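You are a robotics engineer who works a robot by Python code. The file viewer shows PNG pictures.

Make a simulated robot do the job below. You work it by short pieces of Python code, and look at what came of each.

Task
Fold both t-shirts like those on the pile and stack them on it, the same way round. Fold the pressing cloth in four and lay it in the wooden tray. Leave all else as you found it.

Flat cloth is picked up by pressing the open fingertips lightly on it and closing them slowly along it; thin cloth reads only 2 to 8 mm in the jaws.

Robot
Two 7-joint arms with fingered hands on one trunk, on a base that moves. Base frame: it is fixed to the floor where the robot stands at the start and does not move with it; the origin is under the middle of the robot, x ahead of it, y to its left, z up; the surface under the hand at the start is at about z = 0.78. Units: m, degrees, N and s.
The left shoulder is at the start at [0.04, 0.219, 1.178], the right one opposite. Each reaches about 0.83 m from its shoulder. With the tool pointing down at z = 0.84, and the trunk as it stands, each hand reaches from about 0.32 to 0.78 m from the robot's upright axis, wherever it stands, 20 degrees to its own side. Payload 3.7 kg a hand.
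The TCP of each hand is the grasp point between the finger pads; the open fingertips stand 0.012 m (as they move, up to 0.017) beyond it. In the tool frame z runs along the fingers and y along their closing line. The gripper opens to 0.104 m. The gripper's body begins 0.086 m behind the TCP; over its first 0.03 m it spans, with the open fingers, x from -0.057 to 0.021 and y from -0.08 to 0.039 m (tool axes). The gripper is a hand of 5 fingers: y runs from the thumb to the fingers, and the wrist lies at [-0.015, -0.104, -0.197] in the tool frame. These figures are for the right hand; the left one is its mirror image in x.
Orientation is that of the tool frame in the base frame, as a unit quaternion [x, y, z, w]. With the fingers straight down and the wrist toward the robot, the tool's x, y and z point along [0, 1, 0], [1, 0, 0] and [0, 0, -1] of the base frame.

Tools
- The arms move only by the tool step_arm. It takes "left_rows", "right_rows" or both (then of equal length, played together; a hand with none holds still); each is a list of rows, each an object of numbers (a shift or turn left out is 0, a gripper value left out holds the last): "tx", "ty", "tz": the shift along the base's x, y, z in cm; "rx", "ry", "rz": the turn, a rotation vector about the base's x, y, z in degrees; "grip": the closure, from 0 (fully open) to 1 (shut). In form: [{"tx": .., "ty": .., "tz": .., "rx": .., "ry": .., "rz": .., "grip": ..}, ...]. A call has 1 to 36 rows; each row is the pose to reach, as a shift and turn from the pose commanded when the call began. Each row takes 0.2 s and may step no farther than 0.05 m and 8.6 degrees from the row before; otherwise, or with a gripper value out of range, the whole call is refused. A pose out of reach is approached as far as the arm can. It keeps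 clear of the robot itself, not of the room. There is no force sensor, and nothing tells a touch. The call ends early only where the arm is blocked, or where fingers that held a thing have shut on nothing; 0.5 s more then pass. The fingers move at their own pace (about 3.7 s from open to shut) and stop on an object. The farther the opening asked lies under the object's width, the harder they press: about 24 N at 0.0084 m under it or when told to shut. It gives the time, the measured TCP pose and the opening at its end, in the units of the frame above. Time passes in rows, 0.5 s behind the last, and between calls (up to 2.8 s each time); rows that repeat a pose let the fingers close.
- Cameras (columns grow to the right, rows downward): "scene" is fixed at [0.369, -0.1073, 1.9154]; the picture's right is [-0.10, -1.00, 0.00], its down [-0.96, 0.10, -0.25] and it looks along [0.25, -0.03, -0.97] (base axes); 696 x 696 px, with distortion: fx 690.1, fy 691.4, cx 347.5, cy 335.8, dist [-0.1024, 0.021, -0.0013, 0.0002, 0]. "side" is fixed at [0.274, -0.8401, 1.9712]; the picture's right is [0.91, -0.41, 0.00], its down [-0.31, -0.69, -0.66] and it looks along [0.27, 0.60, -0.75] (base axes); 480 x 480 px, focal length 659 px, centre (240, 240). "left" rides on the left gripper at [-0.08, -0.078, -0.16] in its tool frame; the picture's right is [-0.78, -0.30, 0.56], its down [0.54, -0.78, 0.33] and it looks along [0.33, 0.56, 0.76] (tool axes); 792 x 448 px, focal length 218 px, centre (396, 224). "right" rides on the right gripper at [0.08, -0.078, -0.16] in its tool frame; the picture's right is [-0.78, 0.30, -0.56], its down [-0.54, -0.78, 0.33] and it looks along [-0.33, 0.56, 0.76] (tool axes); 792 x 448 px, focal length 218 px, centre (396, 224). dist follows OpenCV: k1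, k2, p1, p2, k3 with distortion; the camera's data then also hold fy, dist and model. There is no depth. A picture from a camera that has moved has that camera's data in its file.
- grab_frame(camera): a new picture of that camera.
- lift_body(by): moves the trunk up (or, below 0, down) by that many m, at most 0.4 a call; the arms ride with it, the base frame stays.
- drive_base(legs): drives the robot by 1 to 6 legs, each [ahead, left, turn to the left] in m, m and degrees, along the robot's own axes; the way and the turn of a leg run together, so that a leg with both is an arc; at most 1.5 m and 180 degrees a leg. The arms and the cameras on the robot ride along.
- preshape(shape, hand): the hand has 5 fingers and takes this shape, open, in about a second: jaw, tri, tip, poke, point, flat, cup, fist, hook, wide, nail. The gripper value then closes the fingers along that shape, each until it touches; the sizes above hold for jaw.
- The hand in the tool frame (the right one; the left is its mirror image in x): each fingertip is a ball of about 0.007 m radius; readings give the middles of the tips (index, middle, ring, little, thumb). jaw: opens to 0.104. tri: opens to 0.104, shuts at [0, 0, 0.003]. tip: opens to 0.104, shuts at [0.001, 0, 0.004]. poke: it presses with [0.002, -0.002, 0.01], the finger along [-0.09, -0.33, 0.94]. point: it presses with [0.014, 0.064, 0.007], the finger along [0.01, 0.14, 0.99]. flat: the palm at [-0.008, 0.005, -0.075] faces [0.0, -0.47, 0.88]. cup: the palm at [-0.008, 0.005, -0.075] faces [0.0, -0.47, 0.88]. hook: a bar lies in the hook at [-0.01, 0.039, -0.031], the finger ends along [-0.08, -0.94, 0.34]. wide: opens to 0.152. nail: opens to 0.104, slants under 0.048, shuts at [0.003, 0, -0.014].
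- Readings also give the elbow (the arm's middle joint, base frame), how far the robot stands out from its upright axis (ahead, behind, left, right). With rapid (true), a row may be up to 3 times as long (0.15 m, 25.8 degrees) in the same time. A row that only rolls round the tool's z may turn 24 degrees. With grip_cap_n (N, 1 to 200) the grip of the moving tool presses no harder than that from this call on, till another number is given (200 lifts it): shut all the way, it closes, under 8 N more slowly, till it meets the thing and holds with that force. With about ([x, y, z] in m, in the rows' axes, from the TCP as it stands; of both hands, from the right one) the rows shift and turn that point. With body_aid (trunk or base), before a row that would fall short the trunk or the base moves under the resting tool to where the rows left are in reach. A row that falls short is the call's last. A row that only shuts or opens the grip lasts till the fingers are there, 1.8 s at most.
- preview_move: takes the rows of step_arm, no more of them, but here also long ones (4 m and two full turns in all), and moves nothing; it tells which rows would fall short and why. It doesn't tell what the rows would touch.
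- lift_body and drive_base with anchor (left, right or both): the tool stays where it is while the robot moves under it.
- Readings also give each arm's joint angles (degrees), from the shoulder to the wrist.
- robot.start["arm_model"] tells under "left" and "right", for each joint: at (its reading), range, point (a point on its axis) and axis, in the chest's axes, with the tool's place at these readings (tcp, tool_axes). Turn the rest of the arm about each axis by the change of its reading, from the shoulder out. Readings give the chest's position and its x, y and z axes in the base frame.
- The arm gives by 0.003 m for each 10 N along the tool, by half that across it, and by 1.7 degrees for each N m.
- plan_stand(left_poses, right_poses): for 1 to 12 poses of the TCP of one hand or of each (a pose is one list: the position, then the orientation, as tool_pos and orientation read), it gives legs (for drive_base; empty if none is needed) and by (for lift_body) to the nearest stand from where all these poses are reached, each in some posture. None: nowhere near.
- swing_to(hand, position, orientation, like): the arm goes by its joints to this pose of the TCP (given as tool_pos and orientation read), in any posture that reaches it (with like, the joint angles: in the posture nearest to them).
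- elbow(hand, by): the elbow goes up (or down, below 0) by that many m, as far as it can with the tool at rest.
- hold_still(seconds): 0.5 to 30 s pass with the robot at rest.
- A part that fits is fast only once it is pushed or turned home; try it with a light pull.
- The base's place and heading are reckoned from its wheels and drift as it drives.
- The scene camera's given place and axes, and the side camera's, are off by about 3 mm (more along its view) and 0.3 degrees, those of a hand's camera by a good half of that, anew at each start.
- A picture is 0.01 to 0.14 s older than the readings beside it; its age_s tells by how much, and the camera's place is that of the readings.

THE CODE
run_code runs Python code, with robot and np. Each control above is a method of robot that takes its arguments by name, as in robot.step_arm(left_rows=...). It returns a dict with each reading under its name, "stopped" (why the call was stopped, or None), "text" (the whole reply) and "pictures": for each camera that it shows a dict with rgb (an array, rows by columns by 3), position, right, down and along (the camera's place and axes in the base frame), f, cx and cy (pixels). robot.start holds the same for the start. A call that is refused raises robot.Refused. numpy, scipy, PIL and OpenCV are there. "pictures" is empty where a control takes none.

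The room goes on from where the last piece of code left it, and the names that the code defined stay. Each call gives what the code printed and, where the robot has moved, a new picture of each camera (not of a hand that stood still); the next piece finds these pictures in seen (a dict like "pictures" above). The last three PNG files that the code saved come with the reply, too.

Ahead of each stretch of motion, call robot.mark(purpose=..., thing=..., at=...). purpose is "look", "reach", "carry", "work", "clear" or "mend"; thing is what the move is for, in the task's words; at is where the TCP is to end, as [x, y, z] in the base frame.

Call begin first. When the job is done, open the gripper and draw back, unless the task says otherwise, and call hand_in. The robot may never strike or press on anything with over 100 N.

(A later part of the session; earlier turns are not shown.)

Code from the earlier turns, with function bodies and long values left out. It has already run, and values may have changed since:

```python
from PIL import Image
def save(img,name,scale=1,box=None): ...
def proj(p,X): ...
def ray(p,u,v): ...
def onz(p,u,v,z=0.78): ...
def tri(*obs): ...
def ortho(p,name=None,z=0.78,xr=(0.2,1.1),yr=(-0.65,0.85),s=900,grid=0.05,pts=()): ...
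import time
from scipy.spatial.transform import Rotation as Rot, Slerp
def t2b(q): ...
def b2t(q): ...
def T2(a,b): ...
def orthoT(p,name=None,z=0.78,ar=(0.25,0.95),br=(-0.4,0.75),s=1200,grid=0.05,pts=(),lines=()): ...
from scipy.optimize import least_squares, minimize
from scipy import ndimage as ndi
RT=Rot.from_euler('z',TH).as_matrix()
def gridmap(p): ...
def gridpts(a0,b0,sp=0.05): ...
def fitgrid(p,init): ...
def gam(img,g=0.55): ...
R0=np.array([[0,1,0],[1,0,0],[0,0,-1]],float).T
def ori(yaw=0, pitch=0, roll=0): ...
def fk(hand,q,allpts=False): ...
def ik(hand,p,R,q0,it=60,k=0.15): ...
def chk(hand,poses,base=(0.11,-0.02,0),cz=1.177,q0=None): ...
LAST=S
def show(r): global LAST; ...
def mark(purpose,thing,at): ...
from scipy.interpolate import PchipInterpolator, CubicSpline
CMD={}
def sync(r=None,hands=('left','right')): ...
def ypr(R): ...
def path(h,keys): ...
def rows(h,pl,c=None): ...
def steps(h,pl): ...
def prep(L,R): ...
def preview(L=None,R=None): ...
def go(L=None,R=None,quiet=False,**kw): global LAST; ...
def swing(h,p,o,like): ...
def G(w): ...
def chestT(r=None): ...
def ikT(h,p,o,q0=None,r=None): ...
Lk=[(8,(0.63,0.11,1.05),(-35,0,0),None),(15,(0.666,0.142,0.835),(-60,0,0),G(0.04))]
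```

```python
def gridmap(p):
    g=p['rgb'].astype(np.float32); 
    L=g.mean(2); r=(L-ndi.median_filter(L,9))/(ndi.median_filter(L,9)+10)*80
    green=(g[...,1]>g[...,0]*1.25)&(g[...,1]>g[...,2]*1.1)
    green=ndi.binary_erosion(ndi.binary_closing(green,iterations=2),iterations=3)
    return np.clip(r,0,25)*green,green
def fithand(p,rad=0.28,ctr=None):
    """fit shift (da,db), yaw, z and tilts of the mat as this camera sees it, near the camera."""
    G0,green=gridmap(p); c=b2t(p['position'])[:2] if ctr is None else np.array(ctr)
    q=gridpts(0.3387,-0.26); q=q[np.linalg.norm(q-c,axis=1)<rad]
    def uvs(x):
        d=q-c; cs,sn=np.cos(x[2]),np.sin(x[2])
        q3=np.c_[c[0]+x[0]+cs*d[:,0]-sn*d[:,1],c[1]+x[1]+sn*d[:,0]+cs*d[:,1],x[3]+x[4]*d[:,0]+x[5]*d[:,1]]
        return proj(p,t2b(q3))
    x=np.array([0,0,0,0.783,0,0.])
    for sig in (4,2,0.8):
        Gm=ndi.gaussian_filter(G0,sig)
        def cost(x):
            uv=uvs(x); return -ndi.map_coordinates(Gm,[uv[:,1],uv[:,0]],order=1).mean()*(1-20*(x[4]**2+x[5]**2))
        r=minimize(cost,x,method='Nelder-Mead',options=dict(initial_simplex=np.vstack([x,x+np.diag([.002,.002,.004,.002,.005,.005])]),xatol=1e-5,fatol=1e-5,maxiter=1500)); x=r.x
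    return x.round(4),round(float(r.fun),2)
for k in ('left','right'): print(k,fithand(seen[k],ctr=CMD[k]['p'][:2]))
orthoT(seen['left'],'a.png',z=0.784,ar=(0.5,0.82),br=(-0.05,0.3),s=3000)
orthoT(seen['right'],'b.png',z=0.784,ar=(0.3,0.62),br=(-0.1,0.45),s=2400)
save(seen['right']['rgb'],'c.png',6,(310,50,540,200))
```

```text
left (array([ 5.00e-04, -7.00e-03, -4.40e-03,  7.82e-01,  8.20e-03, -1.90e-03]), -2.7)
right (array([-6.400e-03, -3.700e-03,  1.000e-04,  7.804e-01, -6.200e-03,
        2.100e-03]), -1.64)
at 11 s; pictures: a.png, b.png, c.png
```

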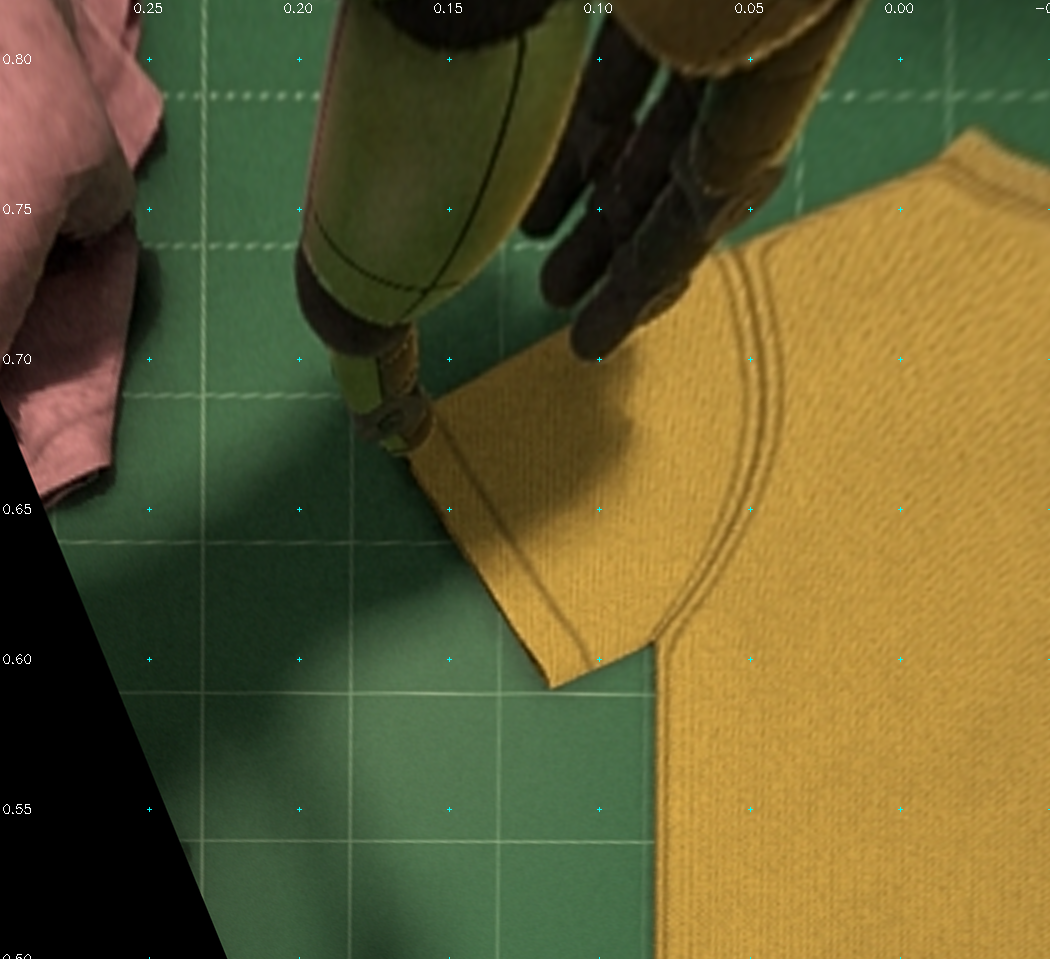

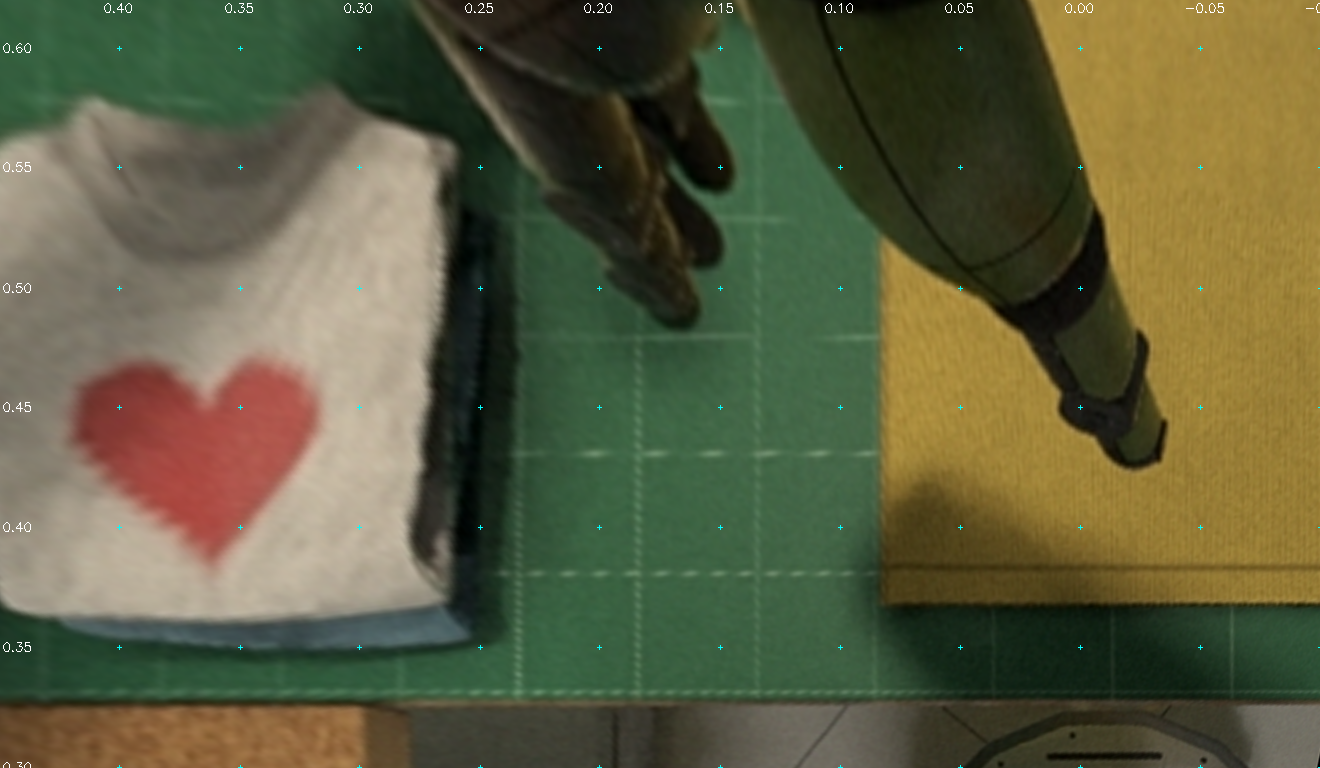

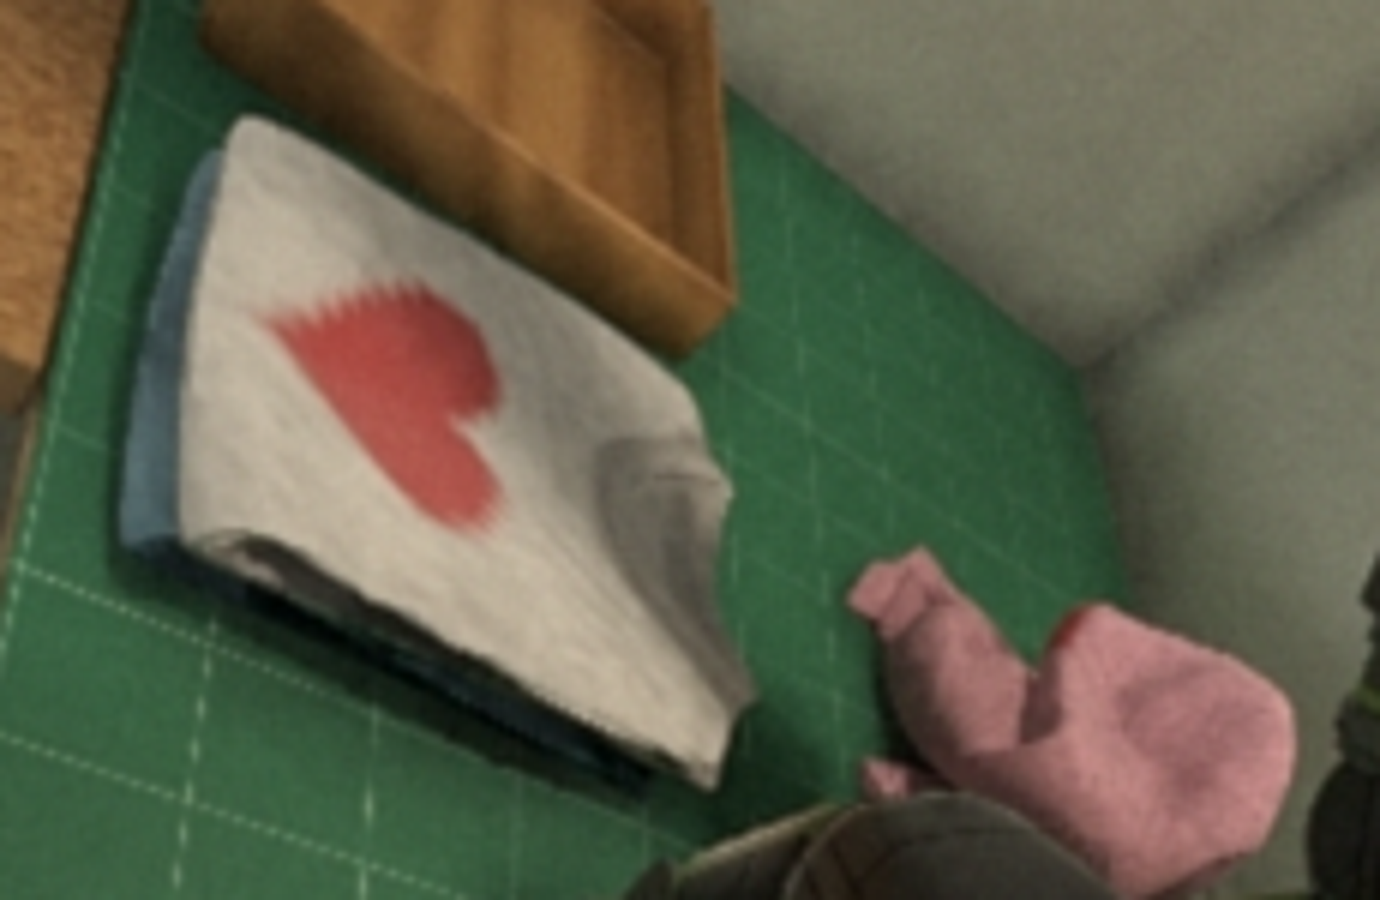

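```python
OFF={'left':np.array([0.0005,-0.006,0]),'right':np.array([-0.006,-0.0035,0])}
Lk=[(7,(0.670,0.1357,0.812),(-58,2,0),None),(12,(0.670,0.1357,0.798),None,None),(15,(0.670,0.1357,0.7922),None,None)]
Rk=[(8,(0.386,0.061,0.825),(85,2,0),None),(12,(0.386,0.061,0.799),None,G(0.032)),(15,(0.386,0.061,0.7906),None,None)]
preview(Lk,Rk)
mark('reach','yellow t-shirt, left sleeve and hem corner',(0.670,0.136,0.792))
t0=time.time(); r=go(Lk,Rk); print(time.time()-t0)
def zoom(k,name,s=5,box=(300,150,520,330),g=0.7,src=None): save(gam((src or seen)[k]['rgb'],g),name,s,box)
```

```text
left max step [0.005 0.602] n 15
right max step [0.013 2.733] n 15
every row is in reach
left fingertips at the last pose, as now bent (base frame): [[0.679, -0.1, 0.79], [0.696, -0.096, 0.79], [0.711, -0.093, 0.794], [0.727, -0.09, 0.806], [0.671, -0.045, 0.789]]
right fingertips at the last pose, as now bent (base frame): [[0.403, -0.004, 0.79], [0.419, -0.009, 0.789], [0.435, -0.016, 0.793], [0.447, -0.025, 0.812], [0.363, -0.114, 0.787]]
t 14.7 stopped None
left [0.6693 0.1382 0.7966] ypr [-58.    1.8   0. ] w 0.04 q [70.4, 41.8, -94.0, 77.8, 100.1, -35.0, -33.1] el [0.4  0.4  1.09]
right [0.386  0.0596 0.793 ] ypr [84.7  1.9  0. ] w 0.0302 q [45.0, 23.1, -84.4, 117.1, 44.0, -57.8, 5.3] el [ 0.37 -0.34  0.97]
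left dev mm [-0.7  2.5  4.4] tips [[-0.0065, 0.0269, 0.0042], [0.0113, 0.0268, 0.0044], [0.0266, 0.0283, -0.0004], [0.0431, 0.0295, -0.0118], [0.0002, -0.0286, 0.0024]]
right dev mm [-0.  -1.4  2.4] tips [[0.0062, 0.0202, 0.0029], [-0.0114, 0.0231, 0.003], [-0.0265, 0.0187, 0.0], [-0.0429, 0.0193, -0.0119], [-0.0001, -0.017, 0.0019]]
4.4624598026275635
at 15 s; pictures: scene, right, left, side
```

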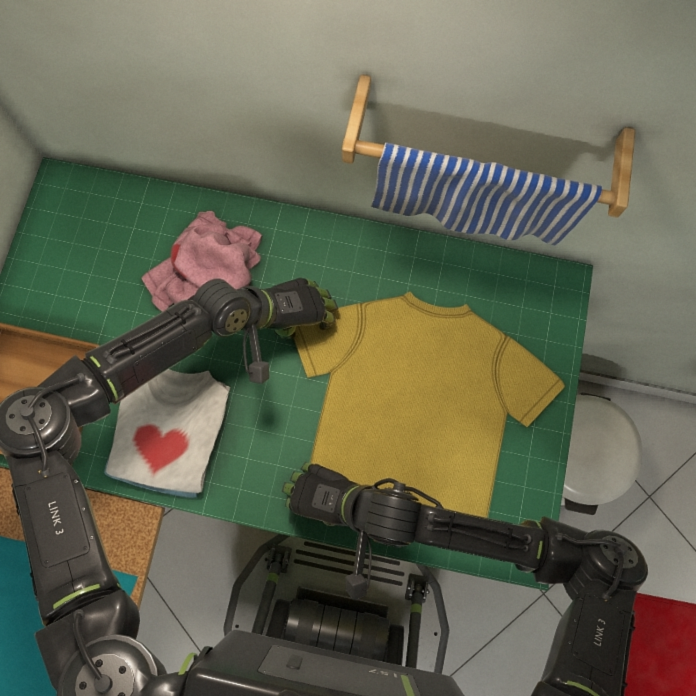

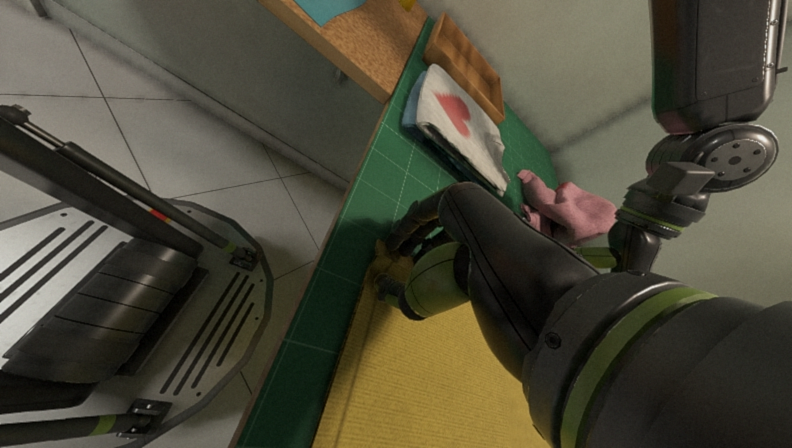

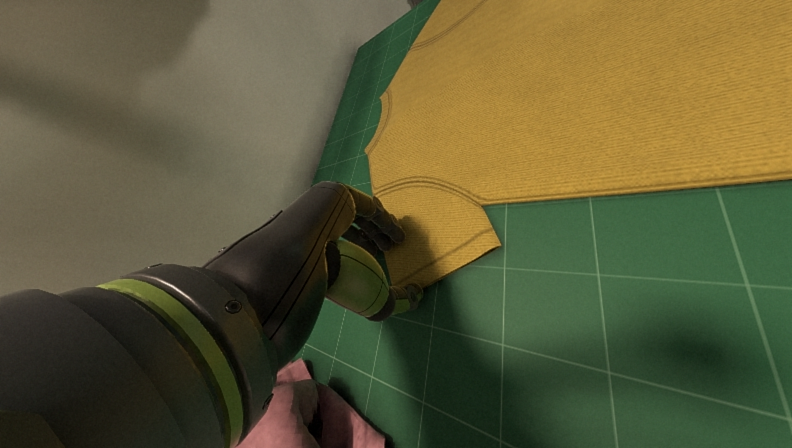

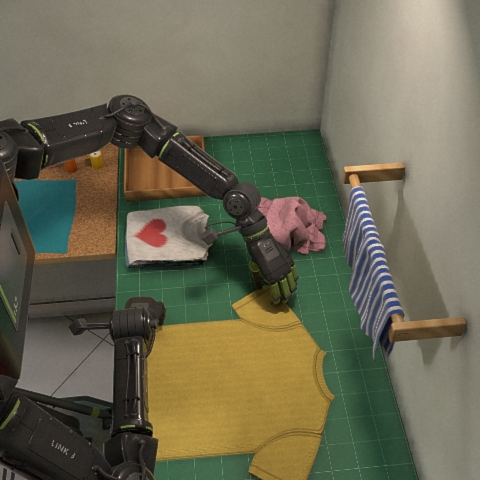

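```python
zoom('left','a.png',6,(330,170,520,330));zoom('right','b.png',6,(320,190,500,350))
orthoT(seen['scene'],'c.png',z=0.785,ar=(0.3,0.82),br=(-0.36,0.46),s=1600)
print(fithand(seen['left'],ctr=CMD['left']['p'][:2]))
```

```text
(array([ 7.000e-04, -7.000e-03, -4.100e-03,  7.822e-01,  7.900e-03,
       -2.000e-03]), -2.33)
at 15 s; pictures: a.png, b.png, c.png
```

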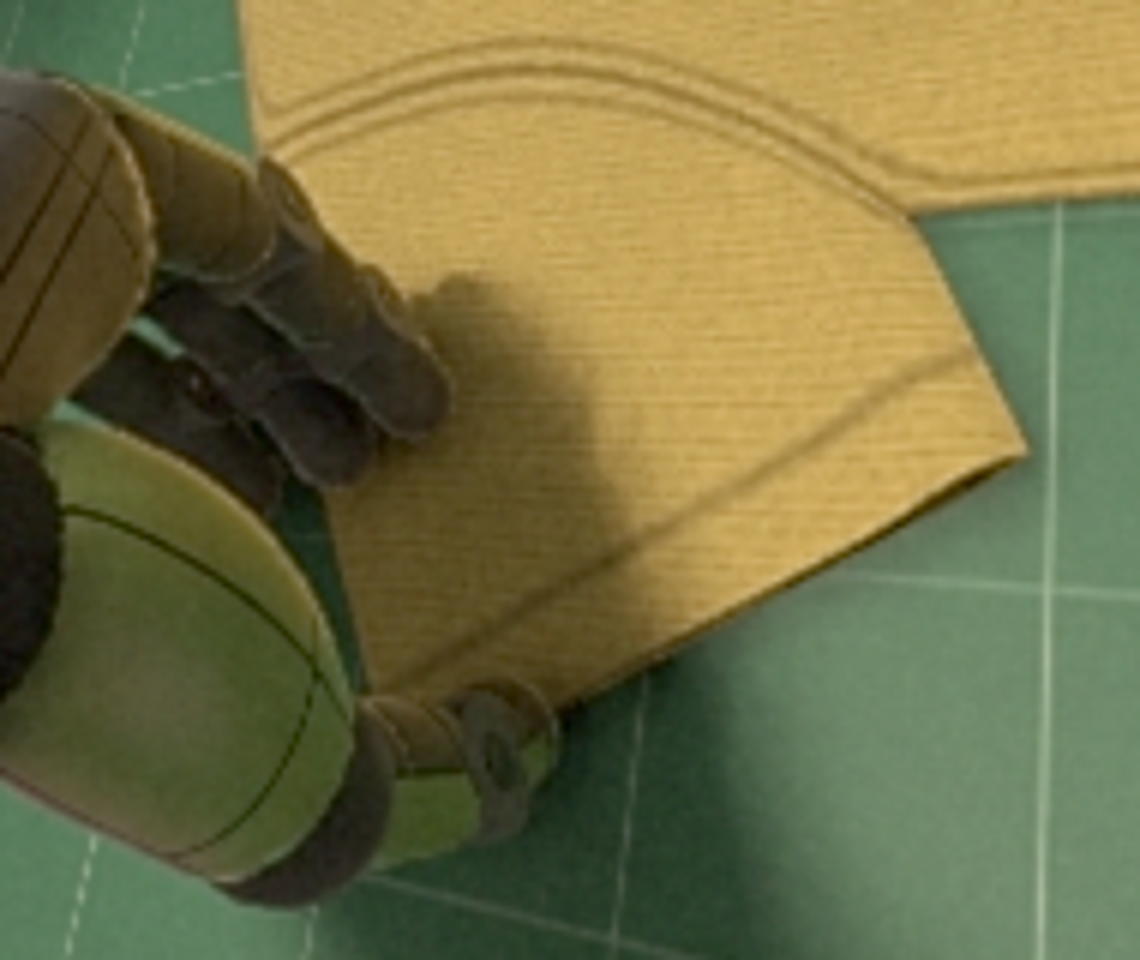

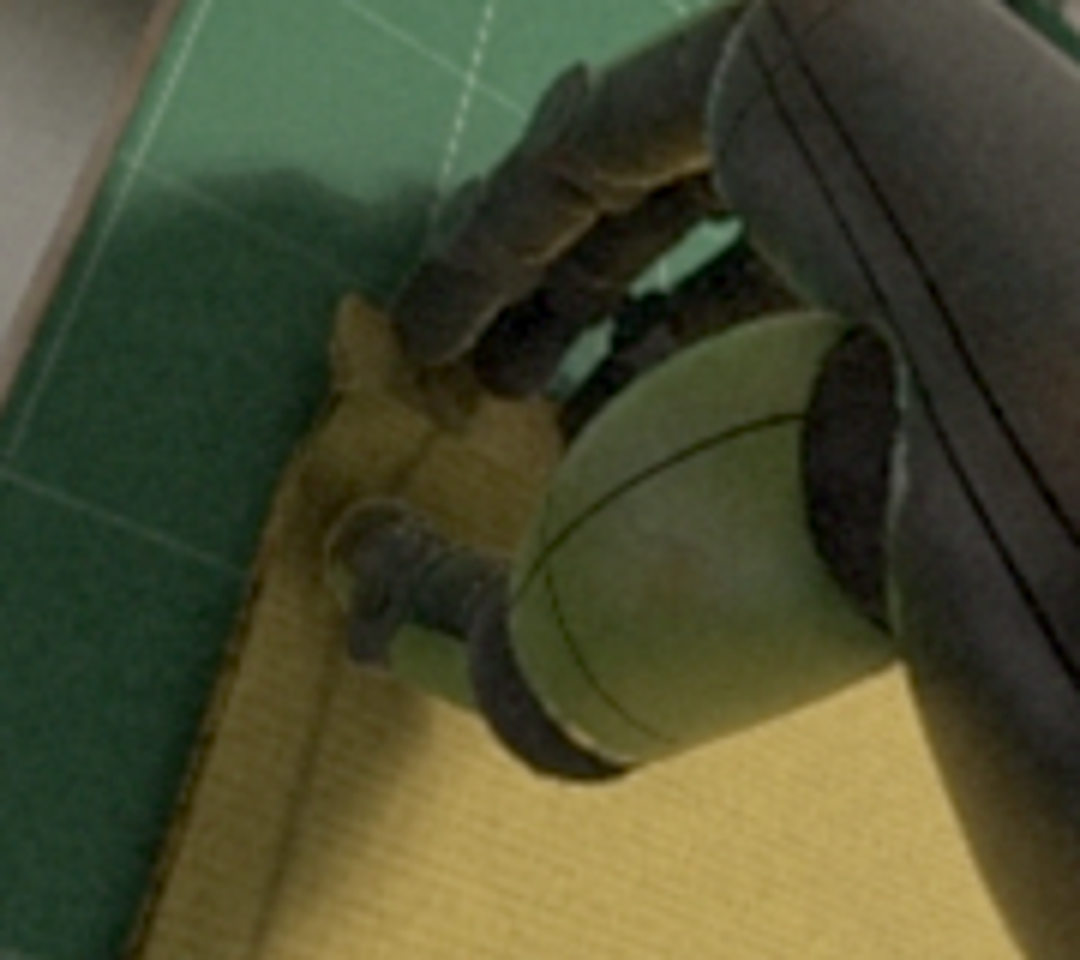

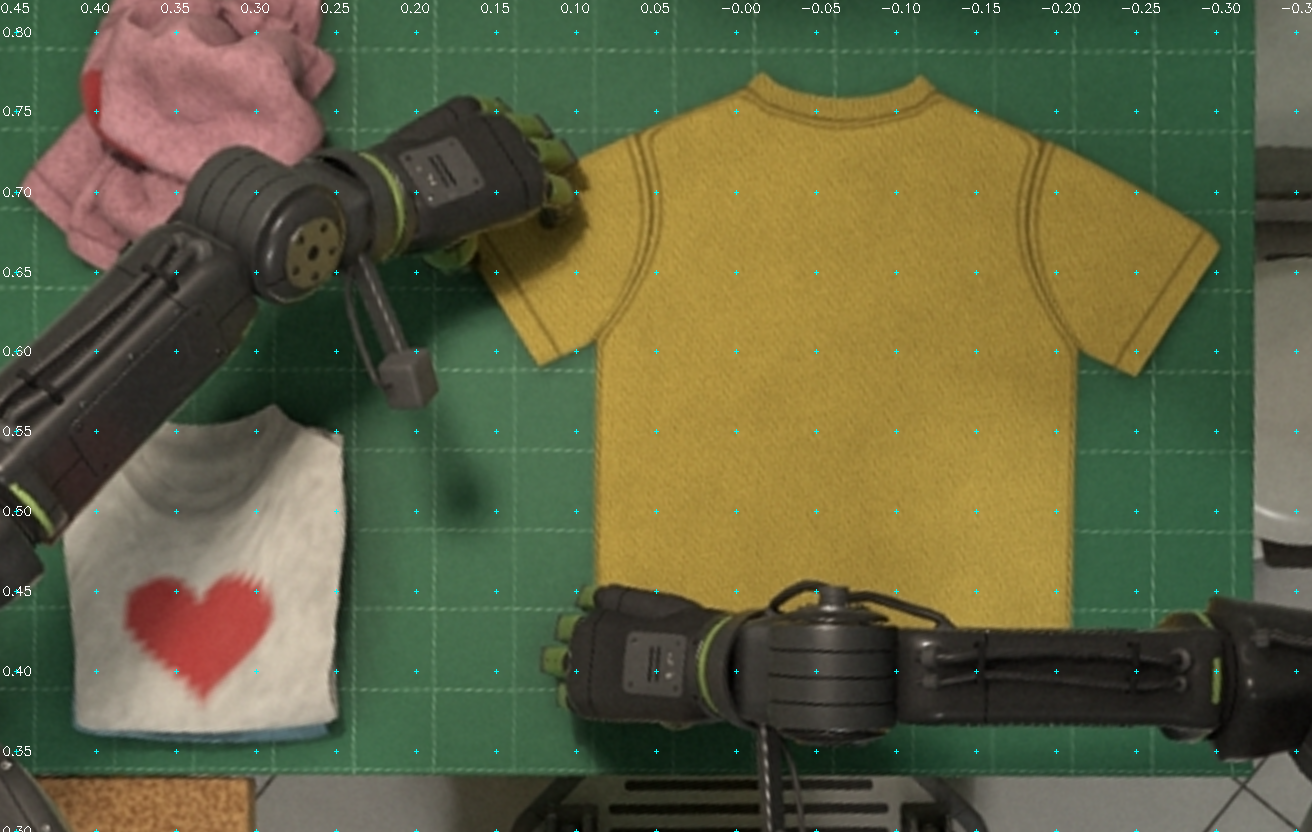

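```python
mark('reach','yellow t-shirt, left sleeve and hem corner',(0.670,0.136,0.794))
r=go([(2,(0.670,0.1357,0.7942),None,None),(10,None,None,1.0),(12,None,None,1.0)],[(2,(0.386,0.061,0.7915),None,None),(10,None,None,1.0),(12,None,None,1.0)])
def hz():
    a=Image.fromarray(gam(seen['left']['rgb'],.7)).crop((300,150,520,350)).resize((770,700),Image.BICUBIC)
    b=Image.fromarray(gam(seen['right']['rgb'],.7)).crop((272,150,492,350)).resize((770,700),Image.BICUBIC)
    im=Image.new('RGB',(1540,700)); im.paste(a,(0,0)); im.paste(b,(770,0)); im.save('h.png')
def grab(*ks):
    for k in ks or ('left','right','scene','side'):
        r=robot.grab_frame(camera=k); seen[k]=r['pictures'][k]
grab('left','right'); hz()
```

```text
t 17.9 stopped None
left [0.6691 0.1381 0.7967] ypr [-58.    2.1  -0. ] w 0.0039 q [70.4, 42.0, -93.9, 78.1, 100.0, -34.8, -33.1] el [0.39 0.4  1.09]
right [0.386  0.0605 0.7932] ypr [84.7  2.1  0.1] w 0.006 q [44.9, 23.1, -84.3, 117.2, 44.0, -57.5, 5.2] el [ 0.37 -0.34  0.97]
left dev mm [-0.9  2.4  2.5] tips [[-0.0097, 0.01, 0.0038], [0.012, 0.0072, 0.0015], [0.0269, 0.0042, 0.0004], [0.0437, 0.007, -0.0115], [-0.0019, -0.0037, 0.0008]]
right dev mm [-0.  -0.5  1.7] tips [[0.0061, 0.0122, 0.0037], [-0.011, 0.0099, 0.0041], [-0.0283, 0.0062, -0.0005], [-0.042, 0.0073, -0.0118], [0.0017, -0.0016, 0.0001]]
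at 18 s; pictures: scene, right, left, side, h.png
```

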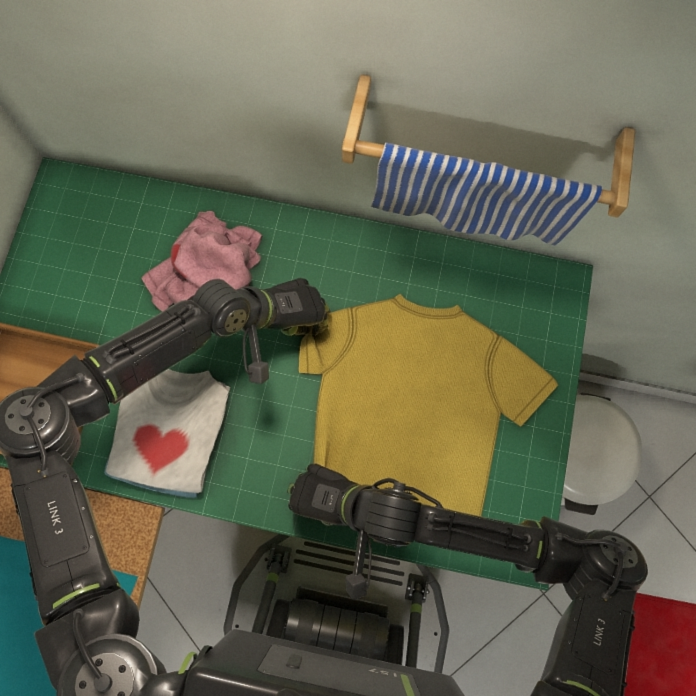

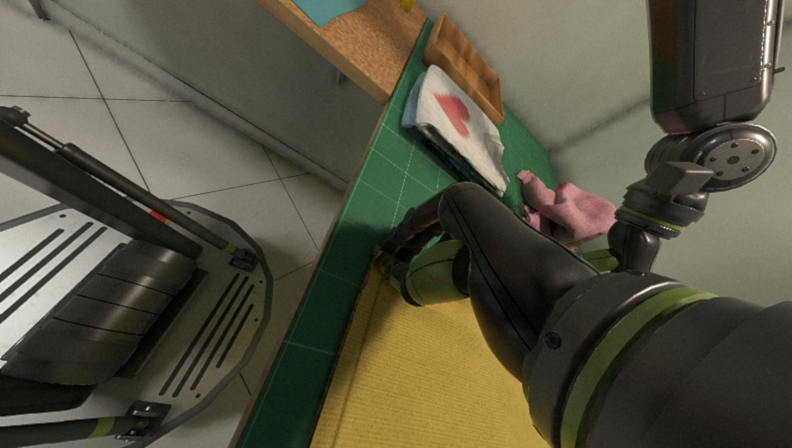

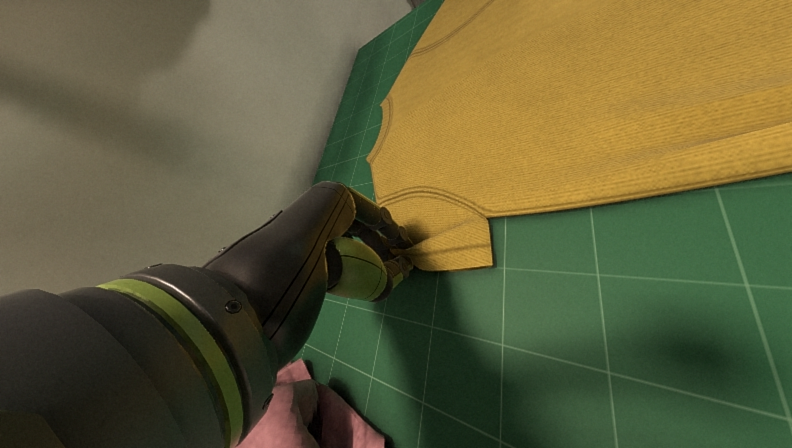

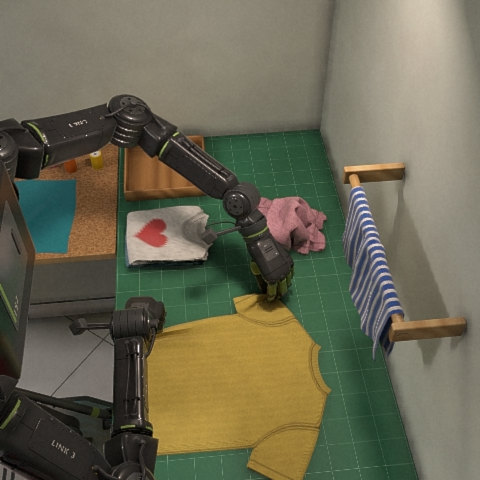

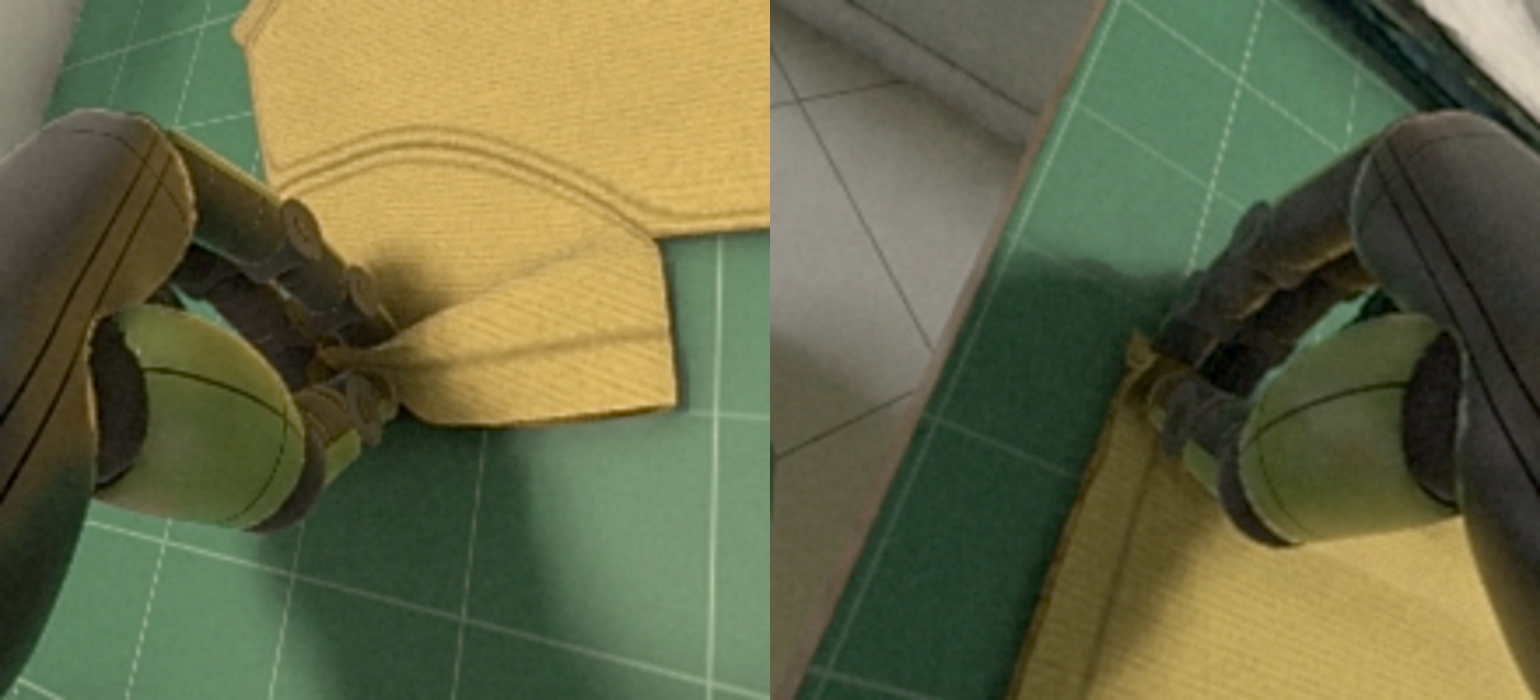

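```python
orthoT(seen['scene'],'a.png',z=0.785,ar=(0.3,0.82),br=(-0.36,0.3),s=1800)
orthoT(seen['side'],'b.png',z=0.785,ar=(0.3,0.82),br=(-0.36,0.3),s=1800);
```

```text
at 18 s; pictures: a.png, b.png
```

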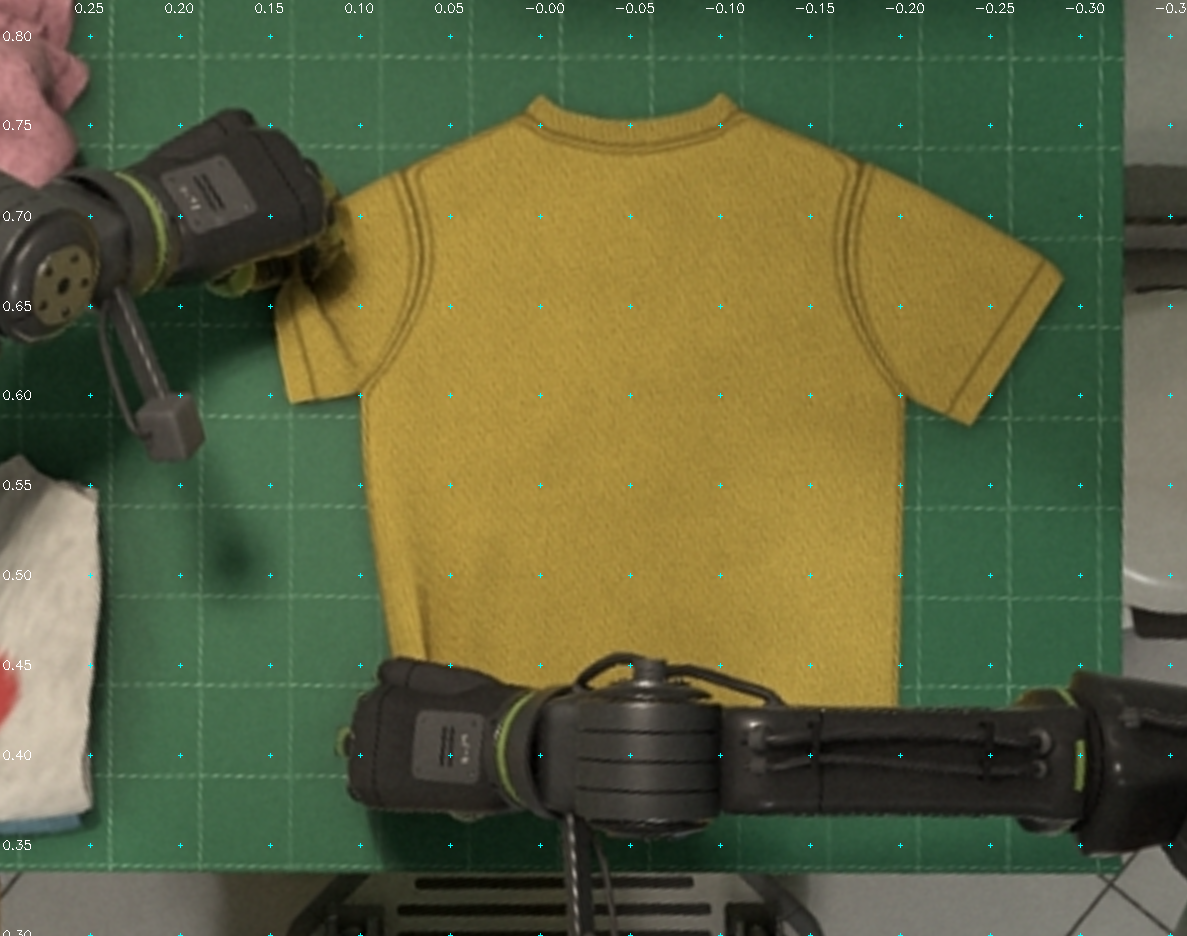

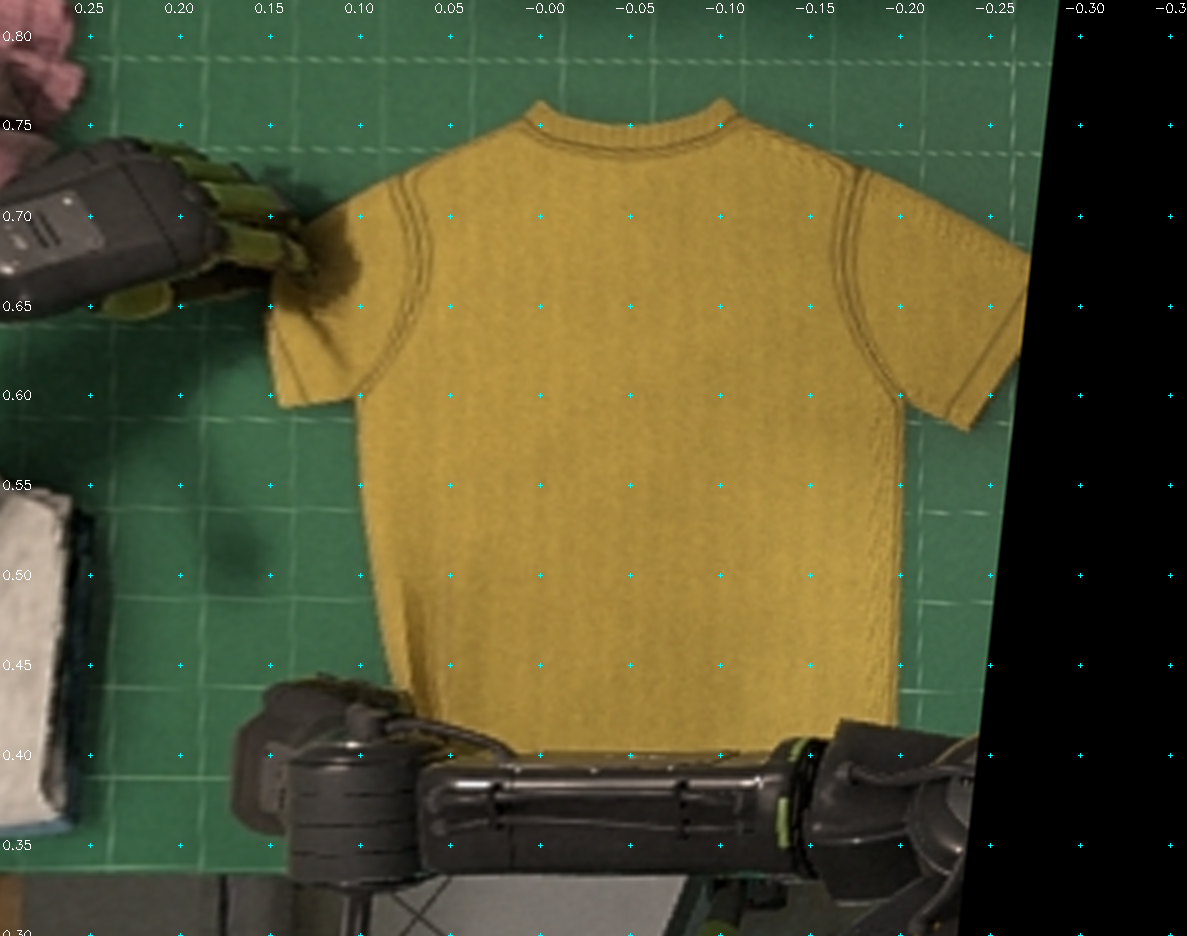

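```python
def arc(p0,p1,h,o0,o1,n,g=1.0):
    p0=np.array(p0,float);p1=np.array(p1,float);out=[]
    for i in range(1,n+1):
        s=i/n; s=0.5*(s+s*s*(3-2*s)); th=np.pi*s; u=(1-np.cos(th))/2
        p=p0+(p1-p0)*u; p[2]+=h*np.sin(th)
        out.append((p,ori(*(np.array(o0)+(np.array(o1)-np.array(o0))*s)),g))
    return out
La=arc(CMD['left']['p'],(0.670,-0.080,0.808),0.085,ypr(CMD['left']['R']),(-72,-15,0),18)
Ra=arc(CMD['right']['p'],(0.384,0.002,0.804),0.034,ypr(CMD['right']['R']),(85,18,0),18)
preview(La,Ra)
mark('work','yellow t-shirt, fold left side in',(0.670,-0.080,0.808))
r=go(La,Ra)
grab('left','right'); hz()
```

```text
left max step [0.024 1.526] n 18
right max step [0.007 1.108] n 18
every row is in reach
left fingertips at the last pose, as now bent (base frame): [[0.604, -0.286, 0.802], [0.623, -0.283, 0.805], [0.64, -0.281, 0.808], [0.656, -0.286, 0.819], [0.61, -0.276, 0.81]]
right fingertips at the last pose, as now bent (base frame): [[0.368, -0.102, 0.804], [0.38, -0.11, 0.803], [0.394, -0.121, 0.806], [0.406, -0.128, 0.818], [0.365, -0.117, 0.803]]
t 23.9 stopped None
left [ 0.6682 -0.0791  0.8097] ypr [-72.2 -15.1  -0.3] w 0.0013 q [77.6, -0.5, -99.6, 47.5, 97.3, -54.7, -26.8] el [0.47 0.18 1.11]
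right [0.3835 0.0012 0.8043] ypr [84.5 17.8  0.2] w 0.0057 q [39.6, 43.5, -82.9, 124.1, 52.4, -32.3, -9.7] el [ 0.31 -0.44  0.99]
left dev mm [-1.8  0.9  1.7] tips [[-0.001, 0.0118, 0.0052], [0.0105, 0.0064, 0.0021], [0.0271, 0.002, -0.0002], [0.0426, 0.0053, -0.0123], [-0.0022, -0.0003, -0.0007]]
right dev mm [-0.5 -0.8  0.3] tips [[0.0026, 0.011, 0.0046], [-0.011, 0.0099, 0.0041], [-0.0282, 0.0065, -0.0003], [-0.042, 0.0073, -0.0118], [-0.0005, -0.0017, -0.0007]]
at 24 s; pictures: scene, right, left, side, h.png
```

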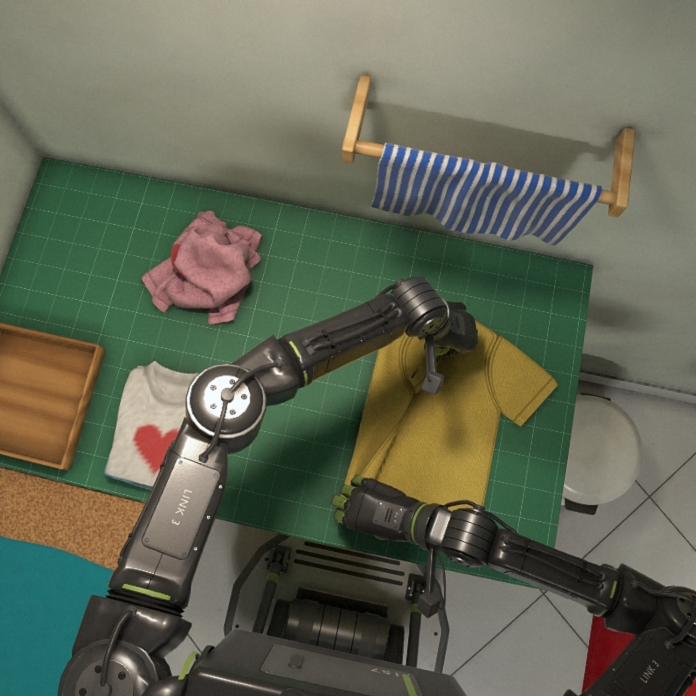

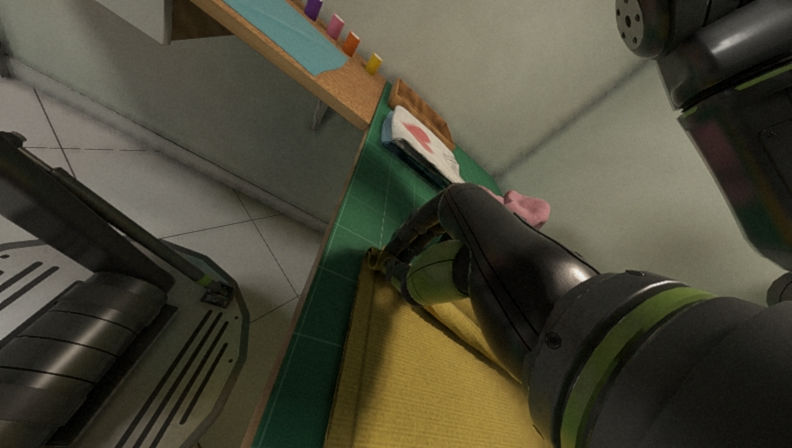

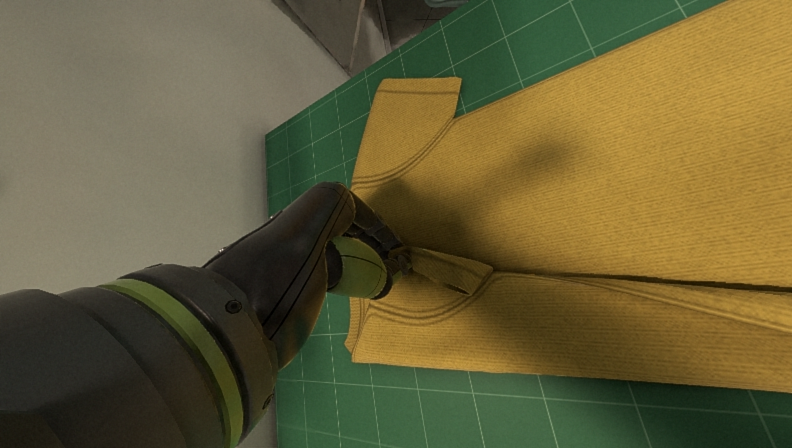

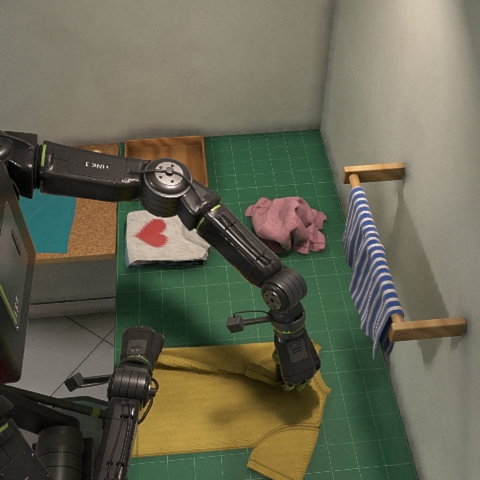

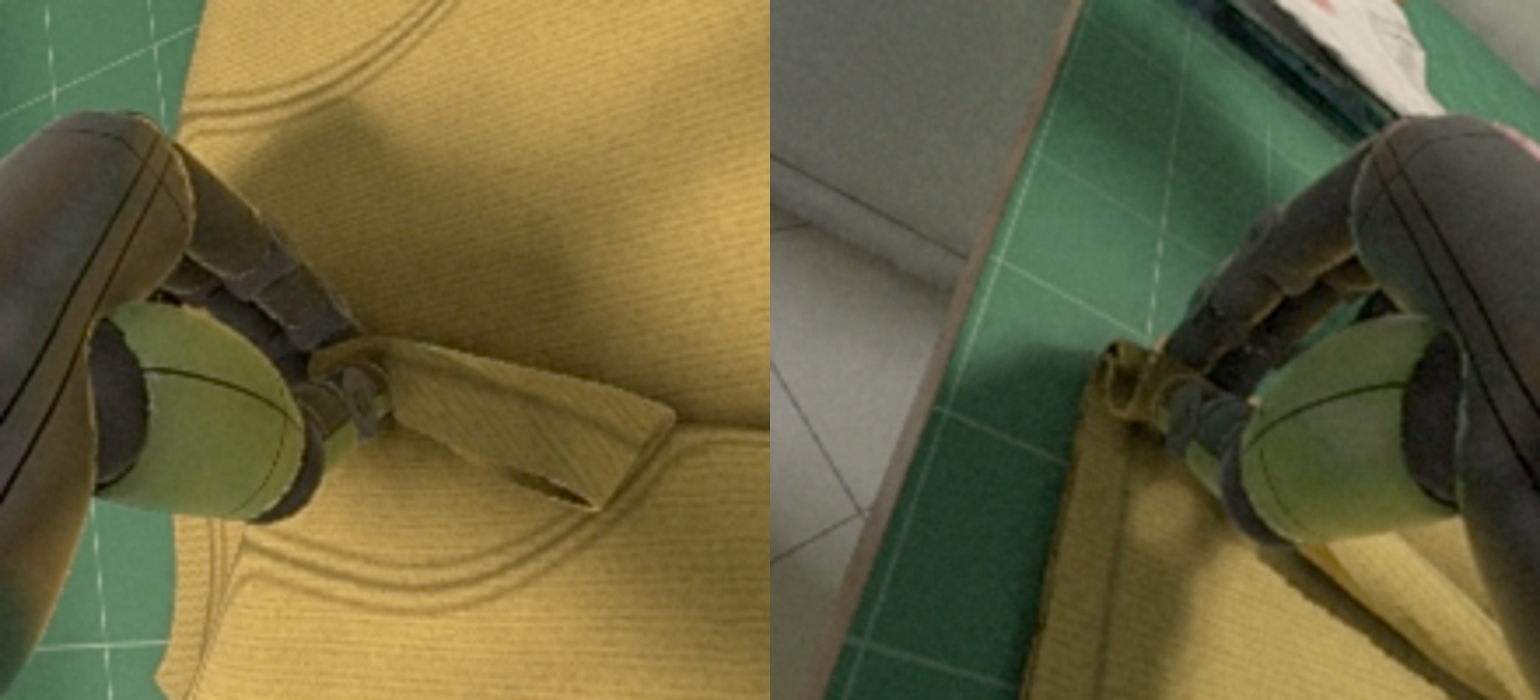

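```python
def ov(name='a.png',ar=(0.3,0.85),br=(-0.35,0.25),s=1300,z=0.787,ks=('scene','side'),**kw):
    ims=[]
    for k in ks:
        orthoT(seen[k],'tmp.bmp',z=z,ar=ar,br=br,s=s,**kw); ims.append(np.array(Image.open('tmp.bmp')))
    Image.fromarray(np.hstack(ims)).save(name)
ov()
orthoT(seen['left'],'b.png',z=0.787,ar=(0.3,0.82),br=(-0.3,0.15),s=1800);
```

```text
at 24 s; pictures: a.png, b.png
```

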